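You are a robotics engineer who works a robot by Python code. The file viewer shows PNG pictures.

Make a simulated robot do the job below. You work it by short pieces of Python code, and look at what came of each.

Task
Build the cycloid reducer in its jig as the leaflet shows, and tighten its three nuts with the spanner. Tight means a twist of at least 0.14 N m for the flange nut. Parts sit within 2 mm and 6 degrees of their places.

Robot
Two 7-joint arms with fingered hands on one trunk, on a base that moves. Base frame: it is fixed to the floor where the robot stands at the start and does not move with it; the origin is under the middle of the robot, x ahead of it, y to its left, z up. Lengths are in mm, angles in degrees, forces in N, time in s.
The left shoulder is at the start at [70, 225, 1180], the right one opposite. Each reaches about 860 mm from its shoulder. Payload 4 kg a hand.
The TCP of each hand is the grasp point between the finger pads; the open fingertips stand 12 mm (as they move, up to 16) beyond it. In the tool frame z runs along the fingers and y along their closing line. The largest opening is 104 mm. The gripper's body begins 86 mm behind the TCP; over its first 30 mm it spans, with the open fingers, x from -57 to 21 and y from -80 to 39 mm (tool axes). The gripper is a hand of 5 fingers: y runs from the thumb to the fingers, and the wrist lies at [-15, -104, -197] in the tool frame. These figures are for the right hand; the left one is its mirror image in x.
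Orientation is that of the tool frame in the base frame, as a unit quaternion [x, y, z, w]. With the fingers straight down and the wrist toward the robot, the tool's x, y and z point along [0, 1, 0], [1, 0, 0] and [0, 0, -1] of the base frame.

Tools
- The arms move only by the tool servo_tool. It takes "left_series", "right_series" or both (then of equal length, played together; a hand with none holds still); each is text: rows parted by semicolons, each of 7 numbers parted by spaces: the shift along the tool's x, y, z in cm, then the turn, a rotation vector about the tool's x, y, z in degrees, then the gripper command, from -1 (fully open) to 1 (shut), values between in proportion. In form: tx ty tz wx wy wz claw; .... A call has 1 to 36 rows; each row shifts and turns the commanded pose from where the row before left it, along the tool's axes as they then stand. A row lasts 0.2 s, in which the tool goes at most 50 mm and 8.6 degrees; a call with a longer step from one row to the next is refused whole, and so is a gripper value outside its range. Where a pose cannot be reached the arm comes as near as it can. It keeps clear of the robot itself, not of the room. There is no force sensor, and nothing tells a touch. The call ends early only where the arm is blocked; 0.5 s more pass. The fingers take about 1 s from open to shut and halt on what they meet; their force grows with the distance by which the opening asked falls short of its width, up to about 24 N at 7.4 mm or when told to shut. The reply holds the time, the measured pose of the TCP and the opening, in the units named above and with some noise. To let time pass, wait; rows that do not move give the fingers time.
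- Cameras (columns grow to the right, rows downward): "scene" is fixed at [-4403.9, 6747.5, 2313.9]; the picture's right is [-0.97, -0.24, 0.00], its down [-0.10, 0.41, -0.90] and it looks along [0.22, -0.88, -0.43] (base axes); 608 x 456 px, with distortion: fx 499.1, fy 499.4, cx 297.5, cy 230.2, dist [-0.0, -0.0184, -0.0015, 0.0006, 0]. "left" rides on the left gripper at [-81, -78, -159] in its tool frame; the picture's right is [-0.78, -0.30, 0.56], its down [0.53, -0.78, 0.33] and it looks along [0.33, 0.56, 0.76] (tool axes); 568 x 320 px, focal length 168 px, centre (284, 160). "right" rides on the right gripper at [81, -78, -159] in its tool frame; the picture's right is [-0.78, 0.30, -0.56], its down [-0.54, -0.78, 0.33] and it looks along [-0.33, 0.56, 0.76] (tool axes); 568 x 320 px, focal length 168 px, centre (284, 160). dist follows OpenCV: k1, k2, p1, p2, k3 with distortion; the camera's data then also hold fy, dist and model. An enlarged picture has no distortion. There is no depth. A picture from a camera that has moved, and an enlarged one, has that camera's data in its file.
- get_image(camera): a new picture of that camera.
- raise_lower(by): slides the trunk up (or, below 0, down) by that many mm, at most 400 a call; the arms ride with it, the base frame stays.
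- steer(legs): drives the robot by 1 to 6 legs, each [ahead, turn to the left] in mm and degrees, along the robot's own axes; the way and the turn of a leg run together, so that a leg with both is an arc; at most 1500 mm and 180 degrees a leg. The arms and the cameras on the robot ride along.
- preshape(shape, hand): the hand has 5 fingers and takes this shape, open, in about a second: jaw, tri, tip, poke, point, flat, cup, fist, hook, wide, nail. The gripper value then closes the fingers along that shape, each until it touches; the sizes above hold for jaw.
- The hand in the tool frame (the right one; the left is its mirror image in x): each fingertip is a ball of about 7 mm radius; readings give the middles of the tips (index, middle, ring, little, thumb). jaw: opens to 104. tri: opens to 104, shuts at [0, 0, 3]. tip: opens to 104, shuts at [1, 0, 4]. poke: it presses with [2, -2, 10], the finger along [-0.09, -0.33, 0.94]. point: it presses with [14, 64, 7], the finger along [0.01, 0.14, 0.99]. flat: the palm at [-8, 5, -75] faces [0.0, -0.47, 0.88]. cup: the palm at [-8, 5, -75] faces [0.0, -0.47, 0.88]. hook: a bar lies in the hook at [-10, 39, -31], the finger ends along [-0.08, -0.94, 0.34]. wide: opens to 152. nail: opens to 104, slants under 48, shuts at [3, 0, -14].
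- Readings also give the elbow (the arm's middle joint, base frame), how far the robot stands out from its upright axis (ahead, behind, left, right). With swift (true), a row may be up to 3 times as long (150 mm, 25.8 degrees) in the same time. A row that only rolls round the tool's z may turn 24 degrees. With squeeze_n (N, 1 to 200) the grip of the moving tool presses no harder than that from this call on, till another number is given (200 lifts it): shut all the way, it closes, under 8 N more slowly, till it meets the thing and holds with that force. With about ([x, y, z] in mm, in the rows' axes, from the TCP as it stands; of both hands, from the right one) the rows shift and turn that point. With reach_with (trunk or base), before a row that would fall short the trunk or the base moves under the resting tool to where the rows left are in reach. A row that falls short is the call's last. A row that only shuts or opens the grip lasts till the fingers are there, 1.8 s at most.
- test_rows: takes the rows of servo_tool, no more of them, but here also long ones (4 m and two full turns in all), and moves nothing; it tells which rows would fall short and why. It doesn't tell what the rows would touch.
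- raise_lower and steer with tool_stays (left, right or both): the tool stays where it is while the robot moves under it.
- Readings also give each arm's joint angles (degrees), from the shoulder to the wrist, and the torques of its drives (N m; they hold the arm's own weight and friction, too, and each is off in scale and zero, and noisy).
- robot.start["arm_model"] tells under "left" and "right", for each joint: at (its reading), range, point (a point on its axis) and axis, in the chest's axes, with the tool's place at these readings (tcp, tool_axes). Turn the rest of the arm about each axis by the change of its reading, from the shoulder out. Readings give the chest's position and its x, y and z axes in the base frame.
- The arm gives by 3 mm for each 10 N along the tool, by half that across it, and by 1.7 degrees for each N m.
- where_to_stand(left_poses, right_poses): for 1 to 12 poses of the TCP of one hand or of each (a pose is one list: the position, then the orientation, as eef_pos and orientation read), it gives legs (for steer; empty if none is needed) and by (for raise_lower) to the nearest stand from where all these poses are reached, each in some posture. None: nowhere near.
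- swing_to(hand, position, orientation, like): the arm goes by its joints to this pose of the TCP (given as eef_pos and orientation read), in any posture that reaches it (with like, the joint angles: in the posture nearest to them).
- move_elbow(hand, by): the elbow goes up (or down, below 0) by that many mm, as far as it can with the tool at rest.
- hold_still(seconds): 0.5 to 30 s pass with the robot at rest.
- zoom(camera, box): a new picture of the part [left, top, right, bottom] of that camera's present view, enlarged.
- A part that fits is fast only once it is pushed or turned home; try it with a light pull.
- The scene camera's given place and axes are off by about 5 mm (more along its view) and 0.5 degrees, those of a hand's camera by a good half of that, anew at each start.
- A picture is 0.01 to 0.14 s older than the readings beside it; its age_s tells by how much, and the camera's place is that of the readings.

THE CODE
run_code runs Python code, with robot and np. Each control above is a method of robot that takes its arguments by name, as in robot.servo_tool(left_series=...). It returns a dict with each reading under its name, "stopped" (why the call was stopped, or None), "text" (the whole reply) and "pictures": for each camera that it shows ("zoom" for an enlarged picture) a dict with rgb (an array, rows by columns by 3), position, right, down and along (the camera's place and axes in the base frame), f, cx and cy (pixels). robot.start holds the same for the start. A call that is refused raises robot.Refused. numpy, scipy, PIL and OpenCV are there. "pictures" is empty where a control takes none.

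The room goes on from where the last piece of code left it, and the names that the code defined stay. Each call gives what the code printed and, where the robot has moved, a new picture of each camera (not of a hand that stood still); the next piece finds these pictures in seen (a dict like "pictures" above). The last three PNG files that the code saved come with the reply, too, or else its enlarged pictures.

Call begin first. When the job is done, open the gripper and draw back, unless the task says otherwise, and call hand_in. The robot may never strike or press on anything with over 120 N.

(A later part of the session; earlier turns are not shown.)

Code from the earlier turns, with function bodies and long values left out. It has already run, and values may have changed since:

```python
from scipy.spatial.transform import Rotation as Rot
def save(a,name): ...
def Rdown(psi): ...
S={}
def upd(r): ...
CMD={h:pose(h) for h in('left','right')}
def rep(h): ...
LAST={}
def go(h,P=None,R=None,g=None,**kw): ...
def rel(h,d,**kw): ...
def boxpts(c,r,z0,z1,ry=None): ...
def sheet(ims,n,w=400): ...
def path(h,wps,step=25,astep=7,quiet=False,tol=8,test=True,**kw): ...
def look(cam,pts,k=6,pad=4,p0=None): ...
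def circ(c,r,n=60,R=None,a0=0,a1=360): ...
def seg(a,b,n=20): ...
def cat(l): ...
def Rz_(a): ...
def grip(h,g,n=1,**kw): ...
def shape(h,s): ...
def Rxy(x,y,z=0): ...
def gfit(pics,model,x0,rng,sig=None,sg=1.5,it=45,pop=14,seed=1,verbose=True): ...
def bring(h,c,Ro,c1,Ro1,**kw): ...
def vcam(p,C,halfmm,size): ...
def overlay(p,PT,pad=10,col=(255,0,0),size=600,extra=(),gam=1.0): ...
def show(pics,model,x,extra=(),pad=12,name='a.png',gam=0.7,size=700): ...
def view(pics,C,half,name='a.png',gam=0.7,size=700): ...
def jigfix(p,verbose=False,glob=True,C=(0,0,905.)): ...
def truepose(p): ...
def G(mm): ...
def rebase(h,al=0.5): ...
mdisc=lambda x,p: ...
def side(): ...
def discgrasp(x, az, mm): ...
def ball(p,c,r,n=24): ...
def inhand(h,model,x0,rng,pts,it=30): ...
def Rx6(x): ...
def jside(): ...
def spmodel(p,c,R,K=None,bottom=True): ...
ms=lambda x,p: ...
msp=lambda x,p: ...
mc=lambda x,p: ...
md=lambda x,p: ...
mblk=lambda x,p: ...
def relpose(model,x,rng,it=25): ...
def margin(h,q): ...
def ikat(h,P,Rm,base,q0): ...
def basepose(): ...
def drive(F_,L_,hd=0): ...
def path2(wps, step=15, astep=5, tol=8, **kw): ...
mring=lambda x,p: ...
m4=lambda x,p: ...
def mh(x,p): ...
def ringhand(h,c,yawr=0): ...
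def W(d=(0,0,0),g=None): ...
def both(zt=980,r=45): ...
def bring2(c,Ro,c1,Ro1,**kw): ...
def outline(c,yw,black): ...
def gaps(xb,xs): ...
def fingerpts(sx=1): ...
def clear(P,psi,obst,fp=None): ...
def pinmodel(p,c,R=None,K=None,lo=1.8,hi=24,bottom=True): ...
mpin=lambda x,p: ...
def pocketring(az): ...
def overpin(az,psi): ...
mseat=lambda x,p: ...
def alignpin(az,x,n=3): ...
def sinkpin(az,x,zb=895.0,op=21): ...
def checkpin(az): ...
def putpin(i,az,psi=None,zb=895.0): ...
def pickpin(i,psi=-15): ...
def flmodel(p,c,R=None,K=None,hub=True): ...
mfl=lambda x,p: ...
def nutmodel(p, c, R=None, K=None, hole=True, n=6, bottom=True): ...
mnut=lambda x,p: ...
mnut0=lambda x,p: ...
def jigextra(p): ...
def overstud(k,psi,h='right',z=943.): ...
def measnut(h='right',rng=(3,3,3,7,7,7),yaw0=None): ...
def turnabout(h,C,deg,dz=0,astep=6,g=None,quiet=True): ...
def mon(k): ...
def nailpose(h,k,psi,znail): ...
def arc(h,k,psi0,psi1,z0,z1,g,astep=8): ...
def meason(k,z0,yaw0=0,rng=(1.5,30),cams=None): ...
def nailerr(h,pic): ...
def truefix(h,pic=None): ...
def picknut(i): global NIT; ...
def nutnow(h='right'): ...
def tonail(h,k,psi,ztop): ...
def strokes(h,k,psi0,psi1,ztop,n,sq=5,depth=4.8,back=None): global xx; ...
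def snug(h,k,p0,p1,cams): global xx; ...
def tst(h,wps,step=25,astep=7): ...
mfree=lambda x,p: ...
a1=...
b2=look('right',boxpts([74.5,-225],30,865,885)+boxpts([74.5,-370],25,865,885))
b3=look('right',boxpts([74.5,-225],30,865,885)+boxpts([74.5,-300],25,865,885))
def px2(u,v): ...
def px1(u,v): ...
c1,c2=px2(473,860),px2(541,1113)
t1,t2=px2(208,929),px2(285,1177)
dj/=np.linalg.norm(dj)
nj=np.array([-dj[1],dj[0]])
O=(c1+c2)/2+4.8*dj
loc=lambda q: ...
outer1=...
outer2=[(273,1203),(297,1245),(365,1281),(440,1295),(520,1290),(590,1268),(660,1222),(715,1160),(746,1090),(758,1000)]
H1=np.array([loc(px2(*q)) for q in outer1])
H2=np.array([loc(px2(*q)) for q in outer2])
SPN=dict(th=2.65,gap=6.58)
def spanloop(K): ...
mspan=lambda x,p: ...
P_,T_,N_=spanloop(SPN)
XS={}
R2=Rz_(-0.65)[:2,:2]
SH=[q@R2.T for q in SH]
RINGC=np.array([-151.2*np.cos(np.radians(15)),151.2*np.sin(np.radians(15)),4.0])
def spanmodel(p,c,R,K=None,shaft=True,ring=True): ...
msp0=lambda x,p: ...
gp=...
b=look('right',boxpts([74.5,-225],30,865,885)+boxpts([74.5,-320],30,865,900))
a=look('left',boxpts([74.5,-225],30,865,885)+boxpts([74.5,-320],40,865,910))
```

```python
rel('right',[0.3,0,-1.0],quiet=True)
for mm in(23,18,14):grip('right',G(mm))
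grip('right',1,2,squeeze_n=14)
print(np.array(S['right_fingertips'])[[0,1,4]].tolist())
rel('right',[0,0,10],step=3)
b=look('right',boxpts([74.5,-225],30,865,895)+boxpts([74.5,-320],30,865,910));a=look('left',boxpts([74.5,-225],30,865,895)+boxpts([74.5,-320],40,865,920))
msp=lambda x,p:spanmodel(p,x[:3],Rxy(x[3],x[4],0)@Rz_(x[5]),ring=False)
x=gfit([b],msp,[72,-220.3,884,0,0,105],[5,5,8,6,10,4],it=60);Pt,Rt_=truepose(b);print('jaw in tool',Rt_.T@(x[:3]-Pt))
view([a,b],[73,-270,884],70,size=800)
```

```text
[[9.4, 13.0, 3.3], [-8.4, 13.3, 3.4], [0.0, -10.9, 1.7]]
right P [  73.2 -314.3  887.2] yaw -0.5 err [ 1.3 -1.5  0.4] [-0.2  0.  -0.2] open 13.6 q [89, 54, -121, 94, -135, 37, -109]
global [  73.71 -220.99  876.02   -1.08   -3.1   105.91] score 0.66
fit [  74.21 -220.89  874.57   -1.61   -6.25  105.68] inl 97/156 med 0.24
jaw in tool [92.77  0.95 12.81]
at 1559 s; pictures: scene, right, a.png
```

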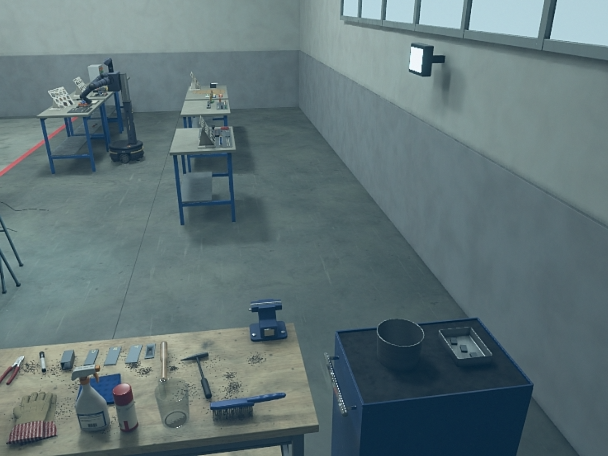

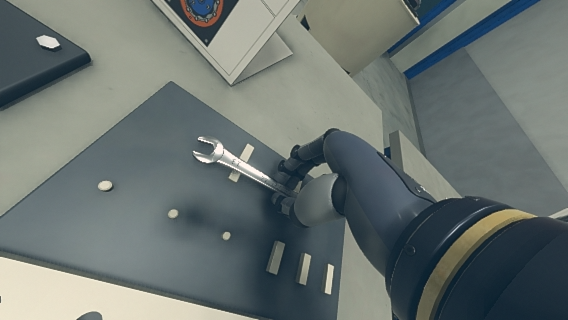

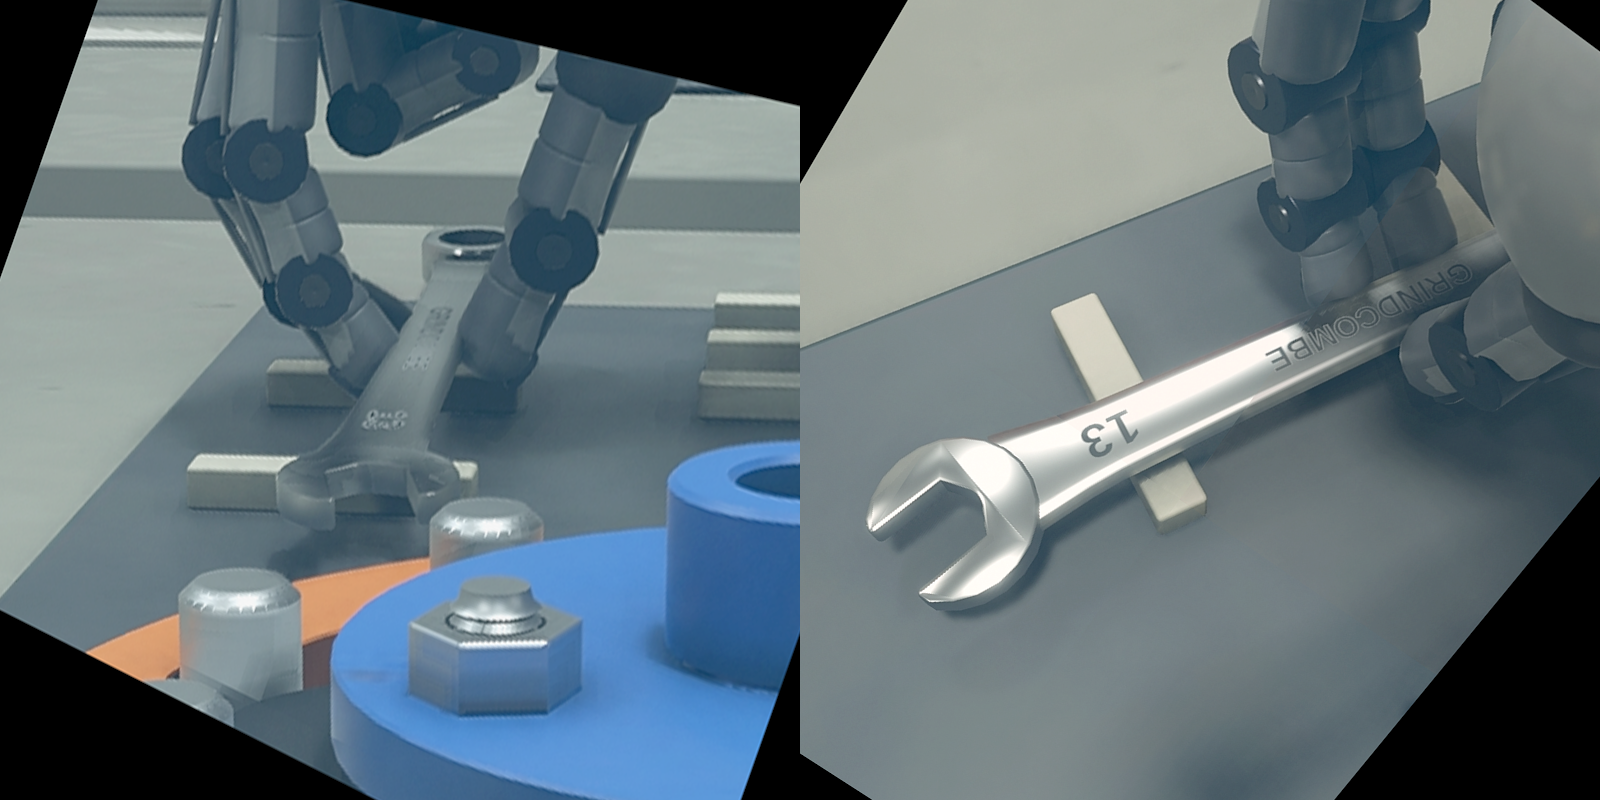

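```python
def spanhand(x0=None):
    b=look('right',boxpts([74.5,-225],30,865,895)+boxpts([74.5,-320],30,865,910));a=jigfix(look('left',boxpts([0,0],93,874,876)+boxpts([0,0],60,900,940)+boxpts([74.5,-225],30,865,895)+boxpts([74.5,-370],30,865,920)))
    xa=gfit([a],lambda x,p:spanmodel(p,[x[0],-220.6,x[1]],Rxy(x[2],x[3],0)@Rz_(x[4])),[73,877,-4,0,105.5],[4,7,8,8,3],it=50)
    return a,b,xa
a,b,xa=spanhand()
upd(robot.hold_still(seconds=4))
a,b,xa=spanhand()
view([a],[73,-270,884],50,size=800)
```

```text
global [ 72.53 876.99  -4.29   0.48 106.06] score 0.44
fit [ 72.54 877.11  -4.11   1.3  106.3 ] inl 108/188 med 0.64
global [ 74.24 874.89  -0.32   1.85 106.63] score 0.40
fit [ 74.09 875.19  -0.47   1.83 106.55] inl 95/188 med 0.52
at 1563 s; pictures: scene, a.png
```

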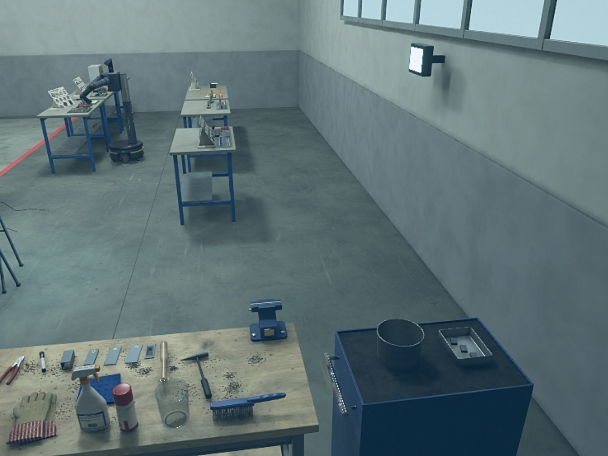

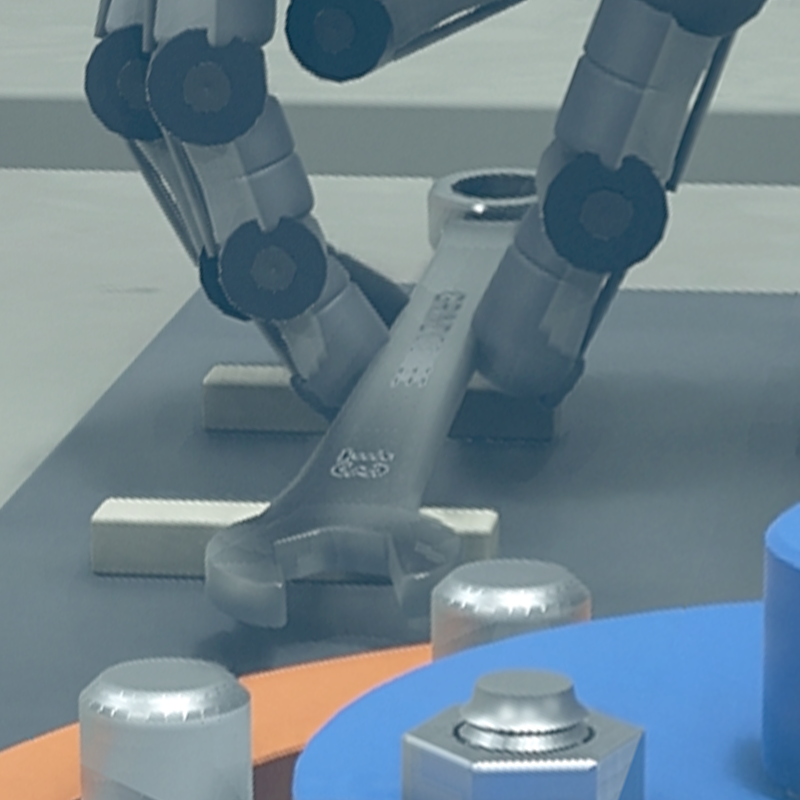

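```python
rel('right',[0,0,-9.5],step=1.5)
for mm in(10,15,20,28):grip('right',G(mm))
rel('right',[0,0,3],quiet=True)
b=look('right',boxpts([74.5,-225],30,865,885)+boxpts([74.5,-320],25,865,900))
x=gfit([b],msp0,[73.3,-220.1,105],[5,5,4],it=30);Pt,Rt_=truepose(b)
def togrip(s):
    for i in range(2):
        rebase('right');b=look('right',boxpts([74.5,-225],30,865,885)+boxpts([74.5,-300],25,865,900))
        x=gfit([b],msp0,[73.3,-220.1,105],[5,5,4],it=25);Pt,Rt_=truepose(b);assert LAST['inl']>0.35
        gp=np.array([x[0],x[1],874.3])+Rz_(x[2]+165)@[s,0,0]
        d=gp+[0,0,5 if i==0 else 2.4]-Pt;print(gp,d)
        go('right',CMD['right'][0]+d,Rdown(x[2]-105),step=4,quiet=True)
    return b
b=togrip(72)
for mm in(23,18,14):grip('right',G(mm))
grip('right',1,2,squeeze_n=18)
print(np.array(S['right_fingertips'])[[0,1,4]].tolist())
rel('right',[0,0,10],step=3)
def spanhand():
    a=jigfix(look('left',boxpts([0,0],93,874,876)+boxpts([0,0],60,900,940)+boxpts([74.5,-225],30,865,895)+boxpts([74.5,-370],30,865,920)))
    b=look('right',boxpts([74.5,-225],30,865,895)+boxpts([74.5,-300],30,865,910))
    x=gfit([b],msp,[72.5,-220.3,882,0,0,105],[4,4,6,6,6,3],it=50,verbose=False);Pt,Rt_=truepose(b);print(x.round(2),'jaw in tool',Rt_.T@(x[:3]-Pt),'inl %.2f'%LAST['inl'])
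    return a,b,x
a,b,x=spanhand();upd(robot.hold_still(seconds=5));a2,b2_,x2=spanhand()
view([a,a2],[73,-270,884],50,size=800)
```

```text
right P [  70.7 -313.6  877.6] yaw -0.5 err [-1.1 -0.9  0.3] [-0.1 -0.1 -0.2] open 12.4 q [88, 53, -121, 93, -136, 36, -108]
global [  70.8  -220.74  105.4 ] score 0.65
fit [  70.64 -220.78  105.46] inl 77/156 med 0.51
global [  70.79 -220.71  105.45] score 0.65
fit [  70.61 -220.84  105.48] inl 82/156 med 0.53
[  71.21 -292.84  874.3 ] [-1.63 20.43 -1.45]
global [  70.34 -220.08  105.46] score 0.59
fit [  70.11 -220.19  105.54] inl 65/156 med 0.55
[  70.79 -292.18  874.3 ] [ 0.27  0.2  -3.24]
[[7.4, 7.7, 2.4], [-9.2, 6.1, -0.5], [0.2, -0.1, -2.4]]
right P [  70.7 -293.4  886. ] yaw 0.5 err [-0.2 -1.2 -0.3] [-0.1 -0.1 -0. ] open 2.9 q [88, 52, -120, 95, -136, 39, -108]
[  69.71 -216.09  880.66    3.27   -3.51  102.2 ] jaw in tool [76.57  0.75  5.71] inl 0.07
[  71.32 -217.56  878.54   -6.66    0.3   105.58] jaw in tool [74.93  2.43  7.62] inl 0.14
at 1580 s; pictures: scene, right, a.png
```

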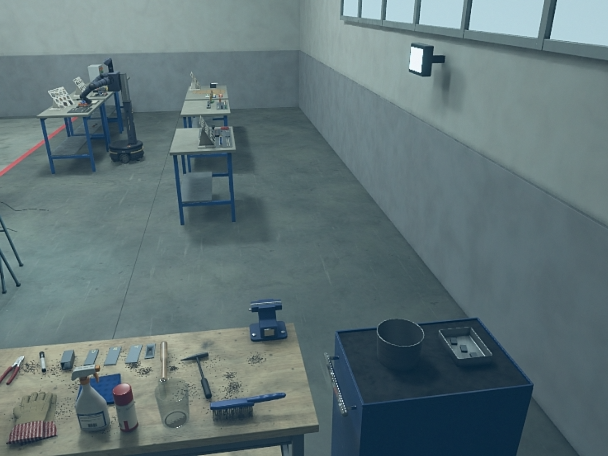

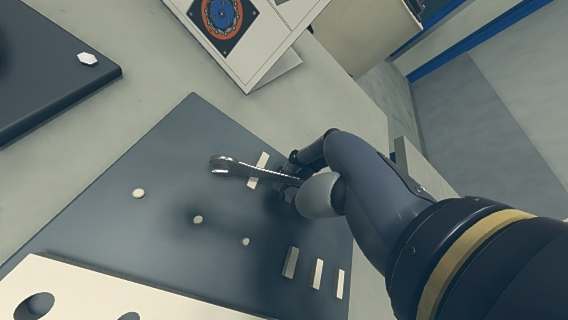

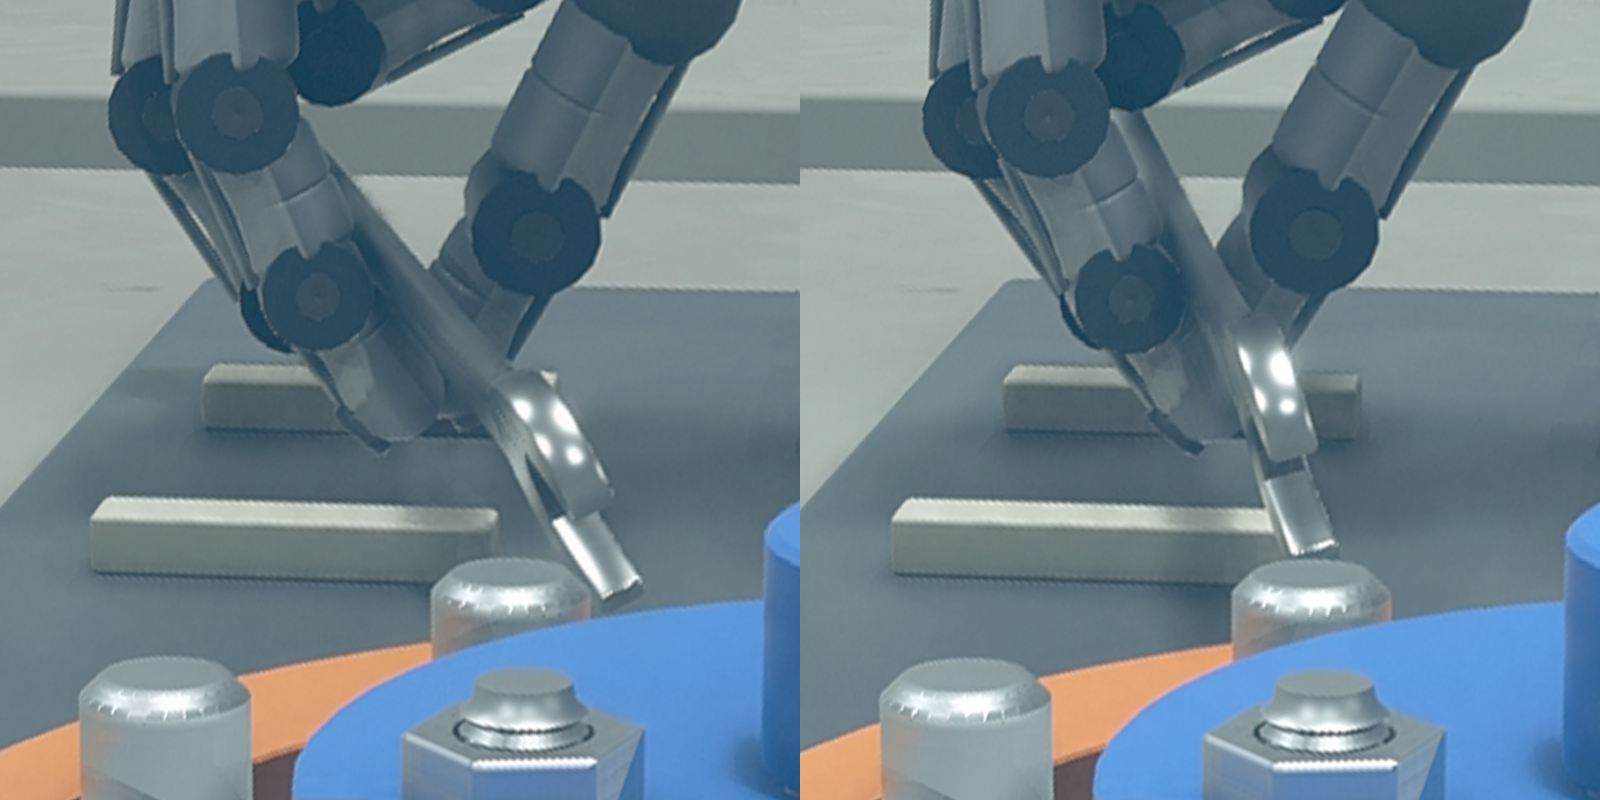

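```python
a=jigfix(look('left',boxpts([0,0],93,874,876)+boxpts([0,0],60,900,940)+boxpts([70,-225],40,865,905)+boxpts([80,-370],40,865,930)))
b=look('right',boxpts([70,-225],40,865,905)+boxpts([80,-370],40,865,930))
def Rsp(x): return Rz_(x[5]-15)@Rot.from_euler('y',x[4],degrees=True).as_matrix()@Rot.from_euler('x',x[3],degrees=True).as_matrix()@Rz_(15)
# x3: roll about the shaft, x4: pitch (jaw down positive), x5: jaw azimuth when flat
mspr=lambda x,p:spanmodel(p,x[:3],Rsp(x),ring=True)
x=gfit([a,b],mspr,[61,-221,885,-70,0,113],[8,6,10,25,10,10],it=90,pop=16)
Pt,Rt_=truepose(b);print(Pt,'ring',x[:3]+Rsp(x)@RINGC)
show([a,b],mspr,x,pad=8,size=900)
```

```text
global [  59.38 -223.84  875.6   -75.7    -6.19  114.13] score 0.33
fit [  59.44 -223.61  875.89  -76.02   -6.35  114.32] inl 145/376 med 0.56
[  69.64 -292.5   886.32] ring [  79.97 -372.64  860.13]
at 1580 s; pictures: a.png
```

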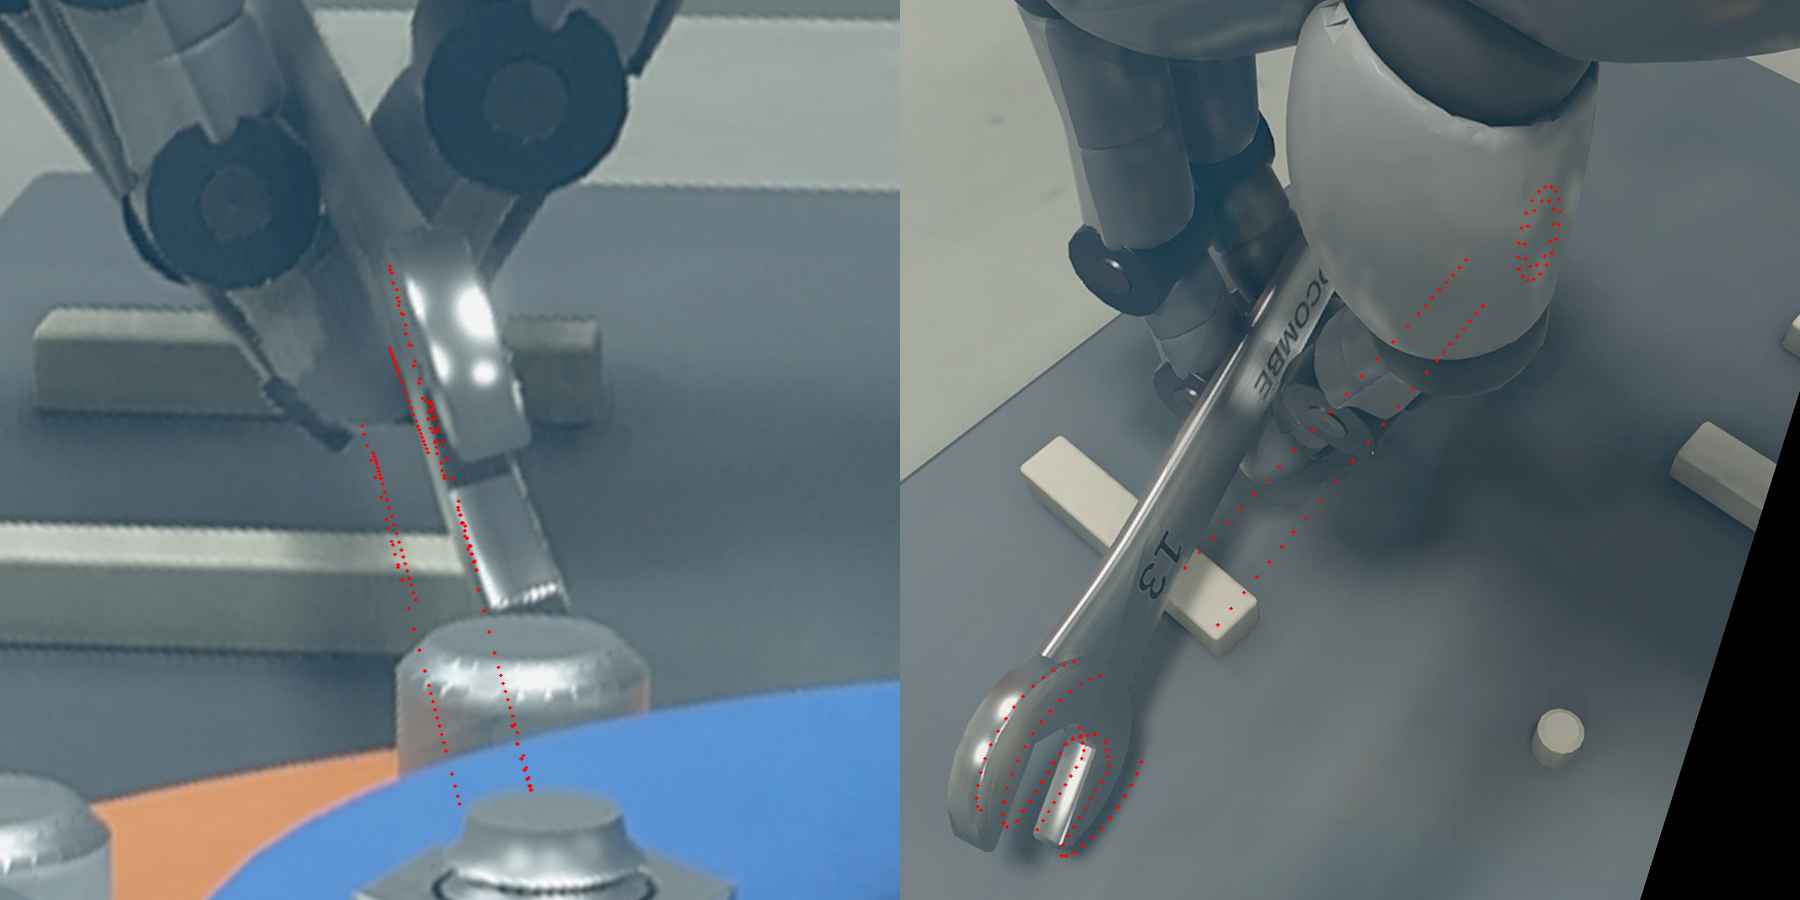

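```python
x=gfit([a,b],mspr,[57,-224,889,-72,10,114],[5,8,5,14,9,8],it=110,pop=18,sg=2.5)
print(Pt,'ring',x[:3]+Rsp(x)@RINGC)
show([a,b],mspr,x,pad=8,size=900)
```

```text
global [  56.27 -221.12  886.13  -65.52    6.47  121.99] score 0.33
fit [  56.22 -220.83  886.07  -66.85    6.58  122.32] inl 134/376 med 0.82
[  69.64 -292.5   886.32] ring [  97.37 -365.15  904.96]
at 1580 s; pictures: a.png
```

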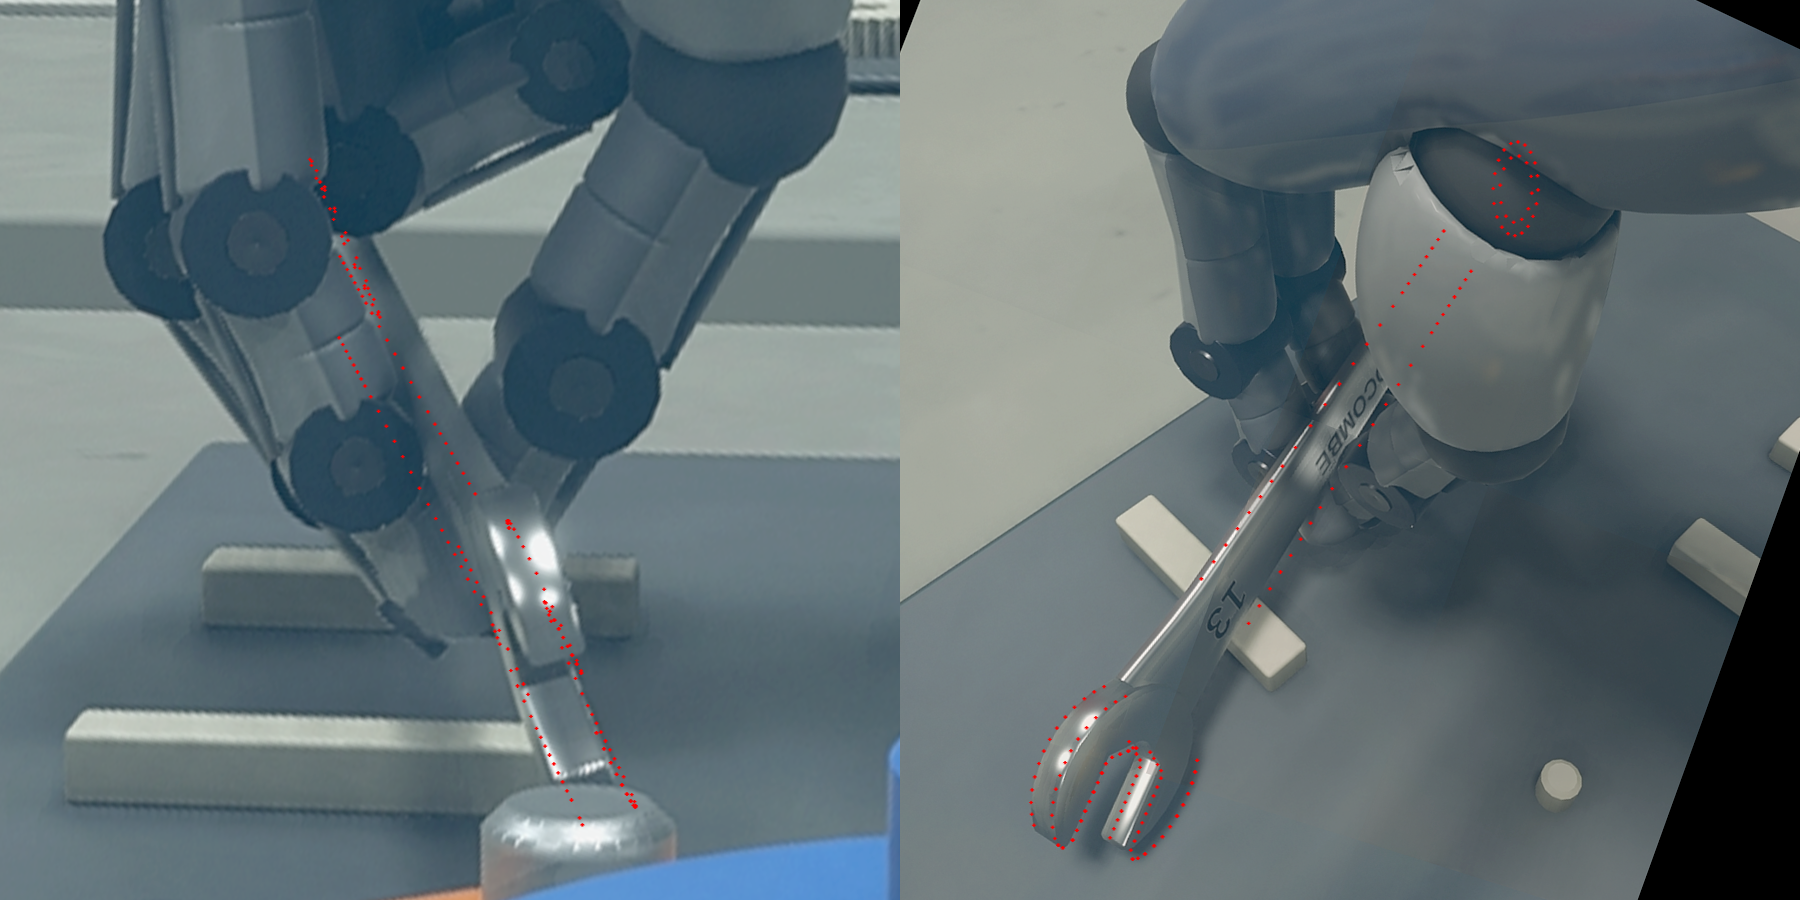

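```python
gp=np.array([75,-290,897.])
bring('right',gp,Rz_(15),[77,-291,897],np.eye(3),step=3,astep=3)
rel('right',[0,0,-8],step=1.5)
ims=[]
def snap():
    a=look('left',boxpts([70,-225],40,865,905)+boxpts([80,-370],40,865,920));ims.append((255*(vcam(a,[78,-280,880],45,450)['rgb']/255.)**.7).astype(np.uint8))
snap()
for mm in(3.2,6.4,9.6,13,17,22,28):
    grip('right',G(mm));snap()
save(sheet(ims,4,450),'a.png')
```

```text
right P [  71.8 -293.3  886.4] yaw -14.6 err [-0.6 -1.1  0.1] [ 0.1  0.1 -0.2] open 0.9 q [86, 50, -116, 96, -140, 51, -92]
right P [  70.7 -292.7  878.3] yaw -14.5 err [-1.8 -0.5  0. ] [ 0.1  0.1 -0. ] open 0.9 q [85, 49, -116, 95, -141, 51, -92]
at 1588 s; pictures: scene, right, a.png
```

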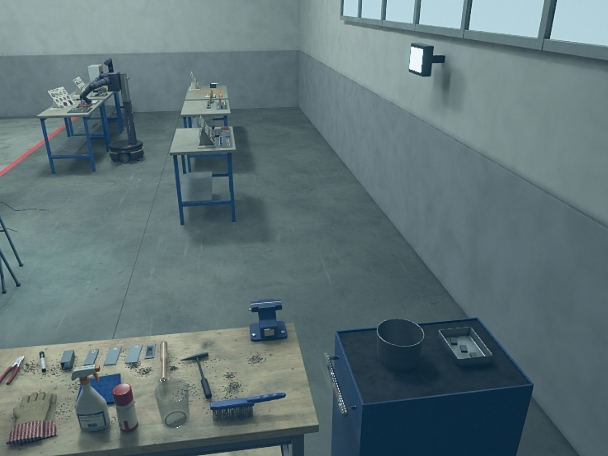

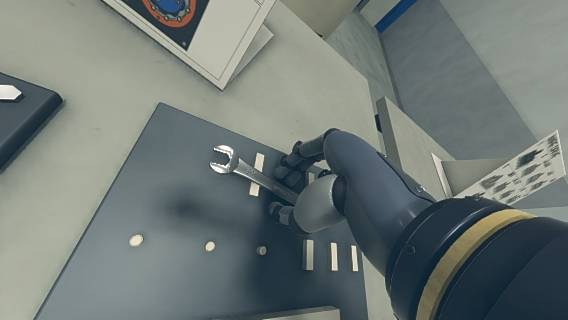

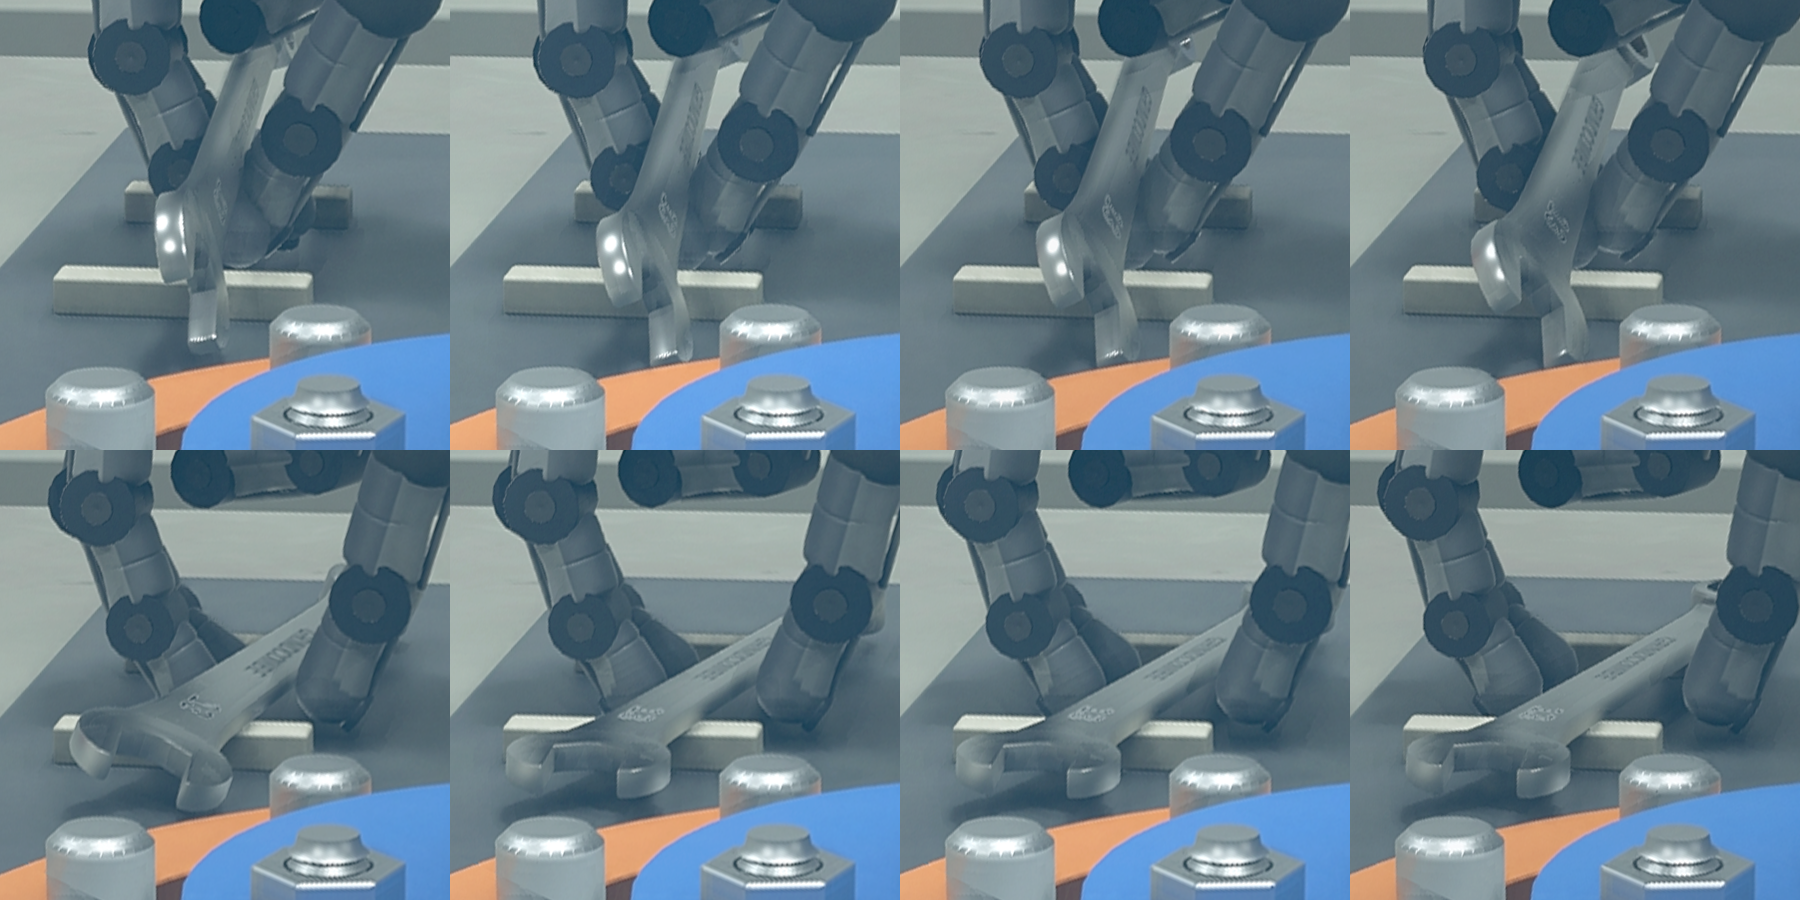

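```python
def spanflat(x0,rng=(8,8,8)):
    rebase('right');b=look('right',boxpts([85,-225],35,865,885)+boxpts([70,-310],30,865,900))
    x=gfit([b],msp0,x0,rng,it=35);assert LAST['inl']>0.35;return b,x
b,xs=spanflat([88,-222,91])
ring=np.array([xs[0],xs[1],0])+Rz_(xs[2])@RINGC;print('ring',ring,'at rear rail F',xs[0]+(ring[0]-xs[0])*(340+xs[1])/(xs[1]-ring[1]))
def togrip(s,xs,dz=3.3,tilt=3.0):
    for i in range(2):
        Pt,Rt_=truepose(b) if i==0 else (None,None)
        bb,xs=spanflat(xs,(3,3,2));Pt,Rt_=truepose(bb)
        gp=np.array([xs[0],xs[1],874.3])+Rz_(xs[2]+165)@[s,0,0]
        Rm=Rdown(xs[2]-105)@Rot.from_euler('x',-tilt,degrees=True).as_matrix()
        d=gp-Rm@[0,0.3,dz]-Pt;print(gp,d)
        go('right',CMD['right'][0]+d,Rm,step=2,astep=2,quiet=True)
    return xs
Rm=Rdown(0)@Rot.from_euler('x',-3,degrees=True).as_matrix();print('finger side rises:',(Rm@[0,13,3.4])[2],(Rm@[0,-13,2.0])[2])
xs=togrip(71,xs)
for mm in(23,18,14):grip('right',G(mm))
grip('right',1,2,squeeze_n=9)
print(np.array(S['right_fingertips'])[[0,1,4]].tolist())
rel('right',[0,0,6],step=2)
def spanpose(x0,rng=(3,3,5,10,6,3)):
    c=np.asarray(x0[:3]);r_=c+Rsp(x0)@RINGC
    a=jigfix(look('left',boxpts([0,0],93,874,876)+boxpts([0,0],60,900,940)+boxpts(c[:2],30,c[2]-15,c[2]+15)+boxpts(r_[:2],25,c[2]-15,c[2]+25)))
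    b=look('right',boxpts(c[:2],30,c[2]-15,c[2]+15)+boxpts((c+r_)[:2]/2,30,c[2]-15,c[2]+15))
    x=gfit([a,b],mspr,x0,rng,it=50,verbose=False);Pt,Rt_=truepose(b);print(x.round(2),'jaw in tool',Rt_.T@(x[:3]-Pt),'inl %.2f'%LAST['inl'])
    return a,b,x
a,b,x=spanpose([xs[0],xs[1],880,0,0,xs[2]])
show([a,b],mspr,x,pad=8,size=800)
```

```text
global [  87.48 -218.75   92.18] score 0.60
fit [  87.29 -219.     92.26] inl 85/156 med 0.50
ring [  53.94 -366.47    4.  ] at rear rail F 59.92302971586905
finger side rises: -2.714972987007281 -2.6776265006674174
global [  87.49 -218.74   92.19] score 0.61
fit [  87.28 -218.98   92.27] inl 83/156 med 0.47
[  71.63 -288.24  874.3 ] [-1.33  4.   -1.12]
global [  86.69 -219.39   92.24] score 0.56
fit [  86.45 -219.59   92.23] inl 70/156 med 0.44
[  70.75 -288.84  874.3 ] [ 0.46 -0.06 -2.27]
[[7.5, 14.0, 3.5], [-8.9, 11.9, 4.3], [-0.1, -11.3, 2.5]]
right P [  71.7 -289.1  881.5] yaw -12.7 err [ 0.7 -0.6 -0.9] [ 0.2 -0.2  0.1] open 14.4 q [84, 50, -117, 97, -147, 50, -88]
[  89.05 -220.37  879.07    7.24   -1.57   91.51] jaw in tool [70.83  1.78  1.88] inl 0.33
at 1594 s; pictures: scene, right, a.png
```

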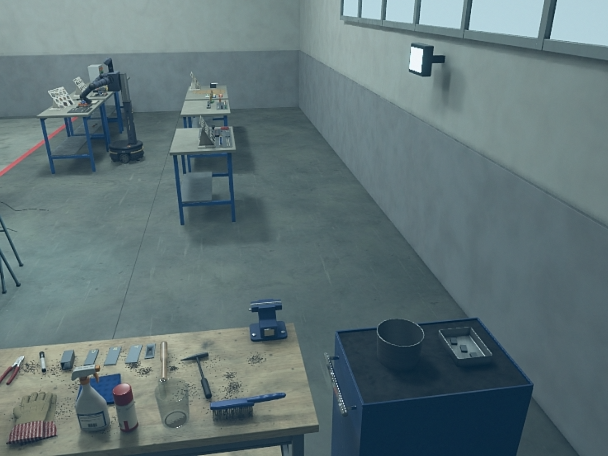

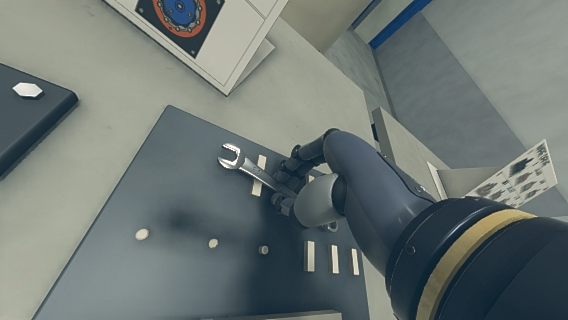

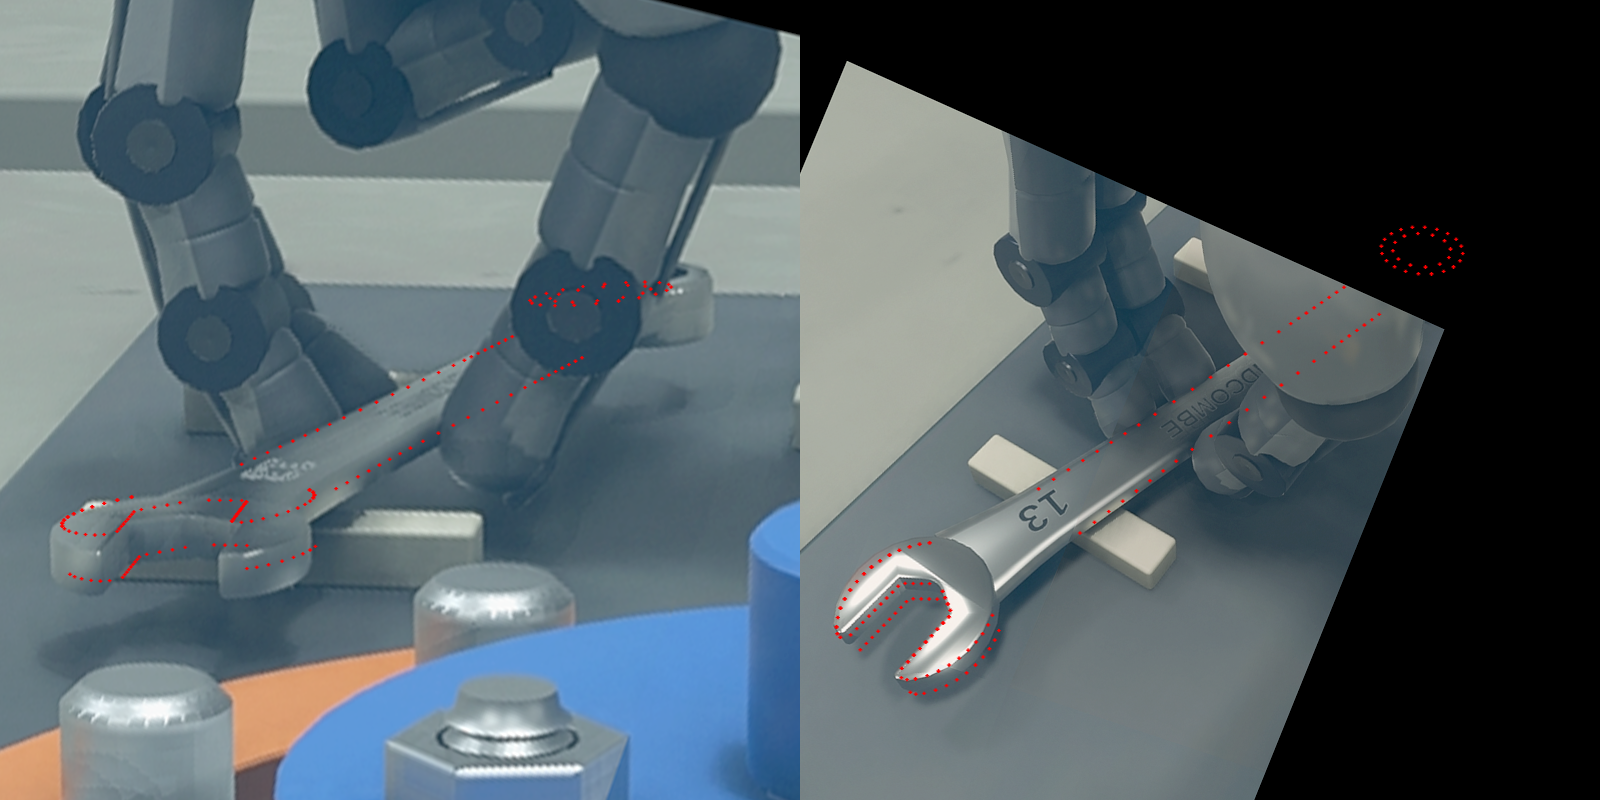

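```python
def spanpose(x0,rng=(4,4,5,10,6,4)):
    c=np.asarray(x0[:3]);r_=c+Rsp(x0)@RINGC
    a=jigfix(look('left',boxpts([0,0],93,874,876)+boxpts([0,0],60,900,940)+boxpts(c[:2],30,c[2]-15,c[2]+15)+boxpts(r_[:2],25,c[2]-15,c[2]+25)))
    b=look('right',boxpts(c[:2],30,c[2]-15,c[2]+15)+boxpts((c+r_)[:2]/2,30,c[2]-15,c[2]+15))
    m=lambda x,p:spanmodel(p,x[:3]+(np.array([x[6],x[7],0]) if p['cam']=='right' else 0),Rsp(x))
    x=gfit([a,b],m,[*x0[:6],0,0],[*rng,3,3],it=70,verbose=False);Pt,Rt_=truepose(b);print(x.round(2),'inl %.2f'%LAST['inl'])
    return a,b,x,m
a,b,x,m=spanpose([89,-220,879,0,0,91]);ims=[overlay(a,m(x,a),pad=8,size=600,gam=.7)]
for i in range(2):
    upd(robot.hold_still(seconds=6 if i==0 else 14))
    a,b,x,m=spanpose(x);ims.append(overlay(a,m(x,a),pad=8,size=600,gam=.7))
    if abs(x[3])>9:break
print(np.array(S['right_fingertips'])[[0,1,4]].tolist())
save(sheet(ims,3,600),'a.png')
```

```text
[  89.39 -215.35  878.23    0.69   -0.03   89.2     1.11   -5.6 ] inl 0.44
[  89.3  -210.77  878.63   -1.38    0.53   88.49    0.75  -10.13] inl 0.46
[  89.62 -215.78  875.94   -0.72    0.48   90.72    0.04   -2.39] inl 0.42
[[8.9, 14.3, 4.0], [-8.6, 12.7, 4.2], [0.8, -11.3, 1.2]]
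at 1614 s; pictures: scene, a.png
```

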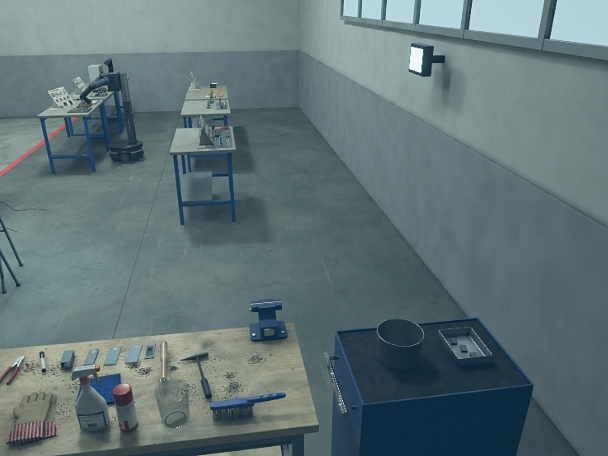

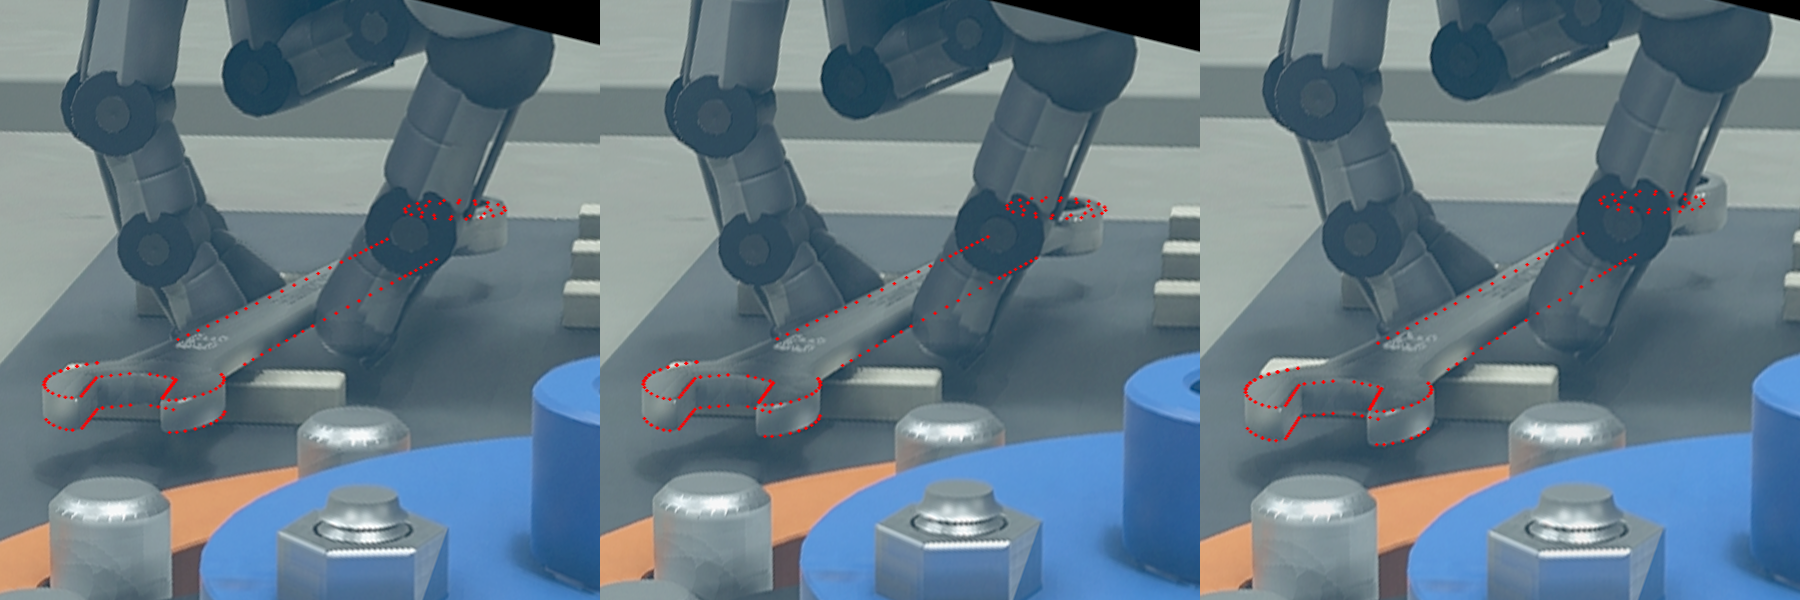

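```python
gp=np.array([71.5,-289.5,878.])
rel('right',[0,0,3],step=2,quiet=True)
bring('right',gp,Rz_(-14.5),[76,-291,878],np.eye(3),step=3,astep=3)
rel('right',[0,0,-8.3],step=1.5)
for mm in(11,15,20,28):grip('right',G(mm))
b,xs=spanflat([76,-220,105],(5,5,5))
rel('right',[0,0,2],quiet=True)
xs=togrip(64.5,xs)
rel('right',[0,0,0.6],quiet=True)
for mm in(23,18,14):grip('right',G(mm))
grip('right',1,2,squeeze_n=9)
print(np.array(S['right_fingertips'])[[0,1,4]].tolist())
rel('right',[0,0,8],step=2)
def spanleft(x0,rng=(4,5,10,6,4)):
    c=np.asarray(x0[:3]);r_=c+Rsp(x0)@RINGC
    a=jigfix(look('left',boxpts([0,0],93,874,876)+boxpts([0,0],60,900,940)+boxpts(c[:2],30,c[2]-15,c[2]+15)+boxpts(r_[:2],25,c[2]-15,c[2]+25)))
    f=lambda y:np.array([y[0],x0[1],y[1],y[2],y[3],y[4]]);m=lambda y,p:mspr(f(y),p)
    x=f(gfit([a],m,np.array(x0)[[0,2,3,4,5]],rng,it=60,verbose=False));print(x.round(2),'inl %.2f'%LAST['inl']);return a,x
a,x=spanleft([xs[0]+2,xs[1],881,0,0,xs[2]]);ims=[overlay(a,mspr(x,a),pad=8,size=800,gam=.7)]
upd(robot.hold_still(seconds=12));a,x=spanleft(x);ims.append(overlay(a,mspr(x,a),pad=8,size=800,gam=.7))
save(sheet(ims,2,800),'a.png')
```

```text
right P [  74.9 -290.   884.4] yaw 1.4 err [-0.3  0.1 -1. ] [-0.  -0.3 -0.3] open 12.1 q [87, 52, -120, 96, -144, 37, -103]
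right P [  74.9 -290.   877.2] yaw 1.4 err [-0.3  0.1  0.1] [ 0.1 -0.2 -0.3] open 12.2 q [86, 52, -119, 95, -145, 36, -102]
global [  76.86 -218.81  103.34] score 0.54
fit [  77.06 -218.65  102.98] inl 55/156 med 0.77
global [  78.97 -217.63  103.37] score 0.54
fit [  79.13 -217.53  103.03] inl 52/156 med 0.81
Traceback (most recent call last):
  File "code176", line 8, in <module>
    xs=togrip(64.5,xs)
  File "code174", line 9, in togrip
    bb,xs=spanflat(xs,(3,3,2));Pt,Rt_=truepose(bb)
          ~~~~~~~~^^^^^^^^^^^^
  File "code174", line 3, in spanflat
    x=gfit([b],msp0,x0,rng,it=35);assert LAST['inl']>0.35;return b,x
                                         ^^^^^^^^^^^^^^^^
AssertionError
at 1622 s; pictures: scene, right, 7205_zoom.png, 7206_zoom.png, 7207_zoom.png
```

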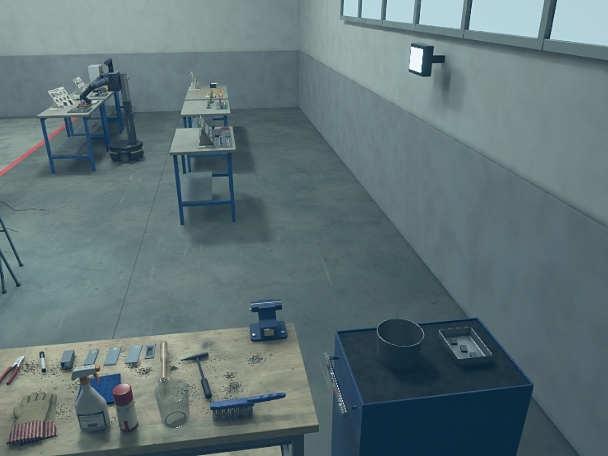

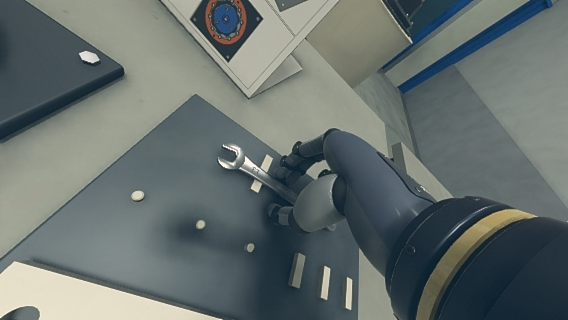

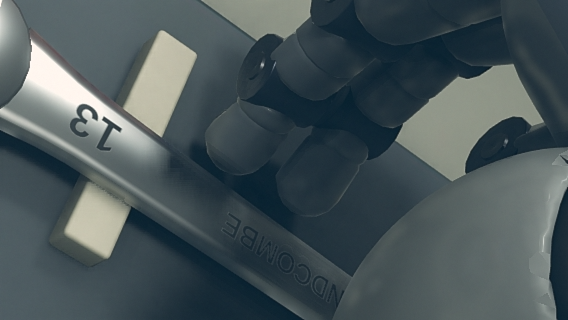

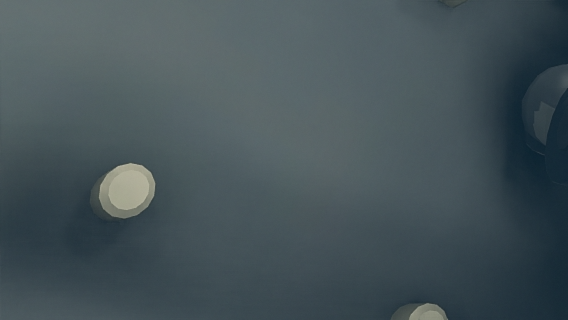

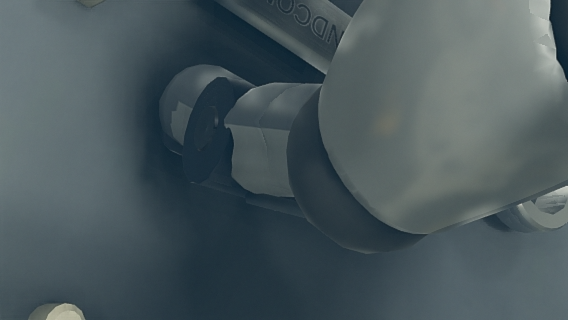

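```python
b=look('right',boxpts([80,-222],35,865,885)+boxpts([75,-300],30,865,900))
m=lambda x,p:spanmodel(p,x[:3],Rz_(x[3]),ring=False)
x=gfit([b],m,[78,-218,874,103.3],[4,4,5,3],it=45);Pt,Rt_=truepose(b);print(Pt,Rt_.T@(x[:3]-Pt),CMD['right'][0])
a,xa=spanleft([79,-218.5,874.3,0,0,103.3]) if 'spanleft' in globals() else (None,None)
show([b],m,x,pad=5,size=1000)
```

```text
global [  77.74 -217.6   876.46  103.34] score 0.56
fit [  77.49 -217.53  877.23  103.12] inl 77/156 med 0.51
[  76.83 -288.29  878.75] [70.72  2.52  1.86] [  76.12 -288.97  879.15]
at 1622 s; pictures: a.png
```

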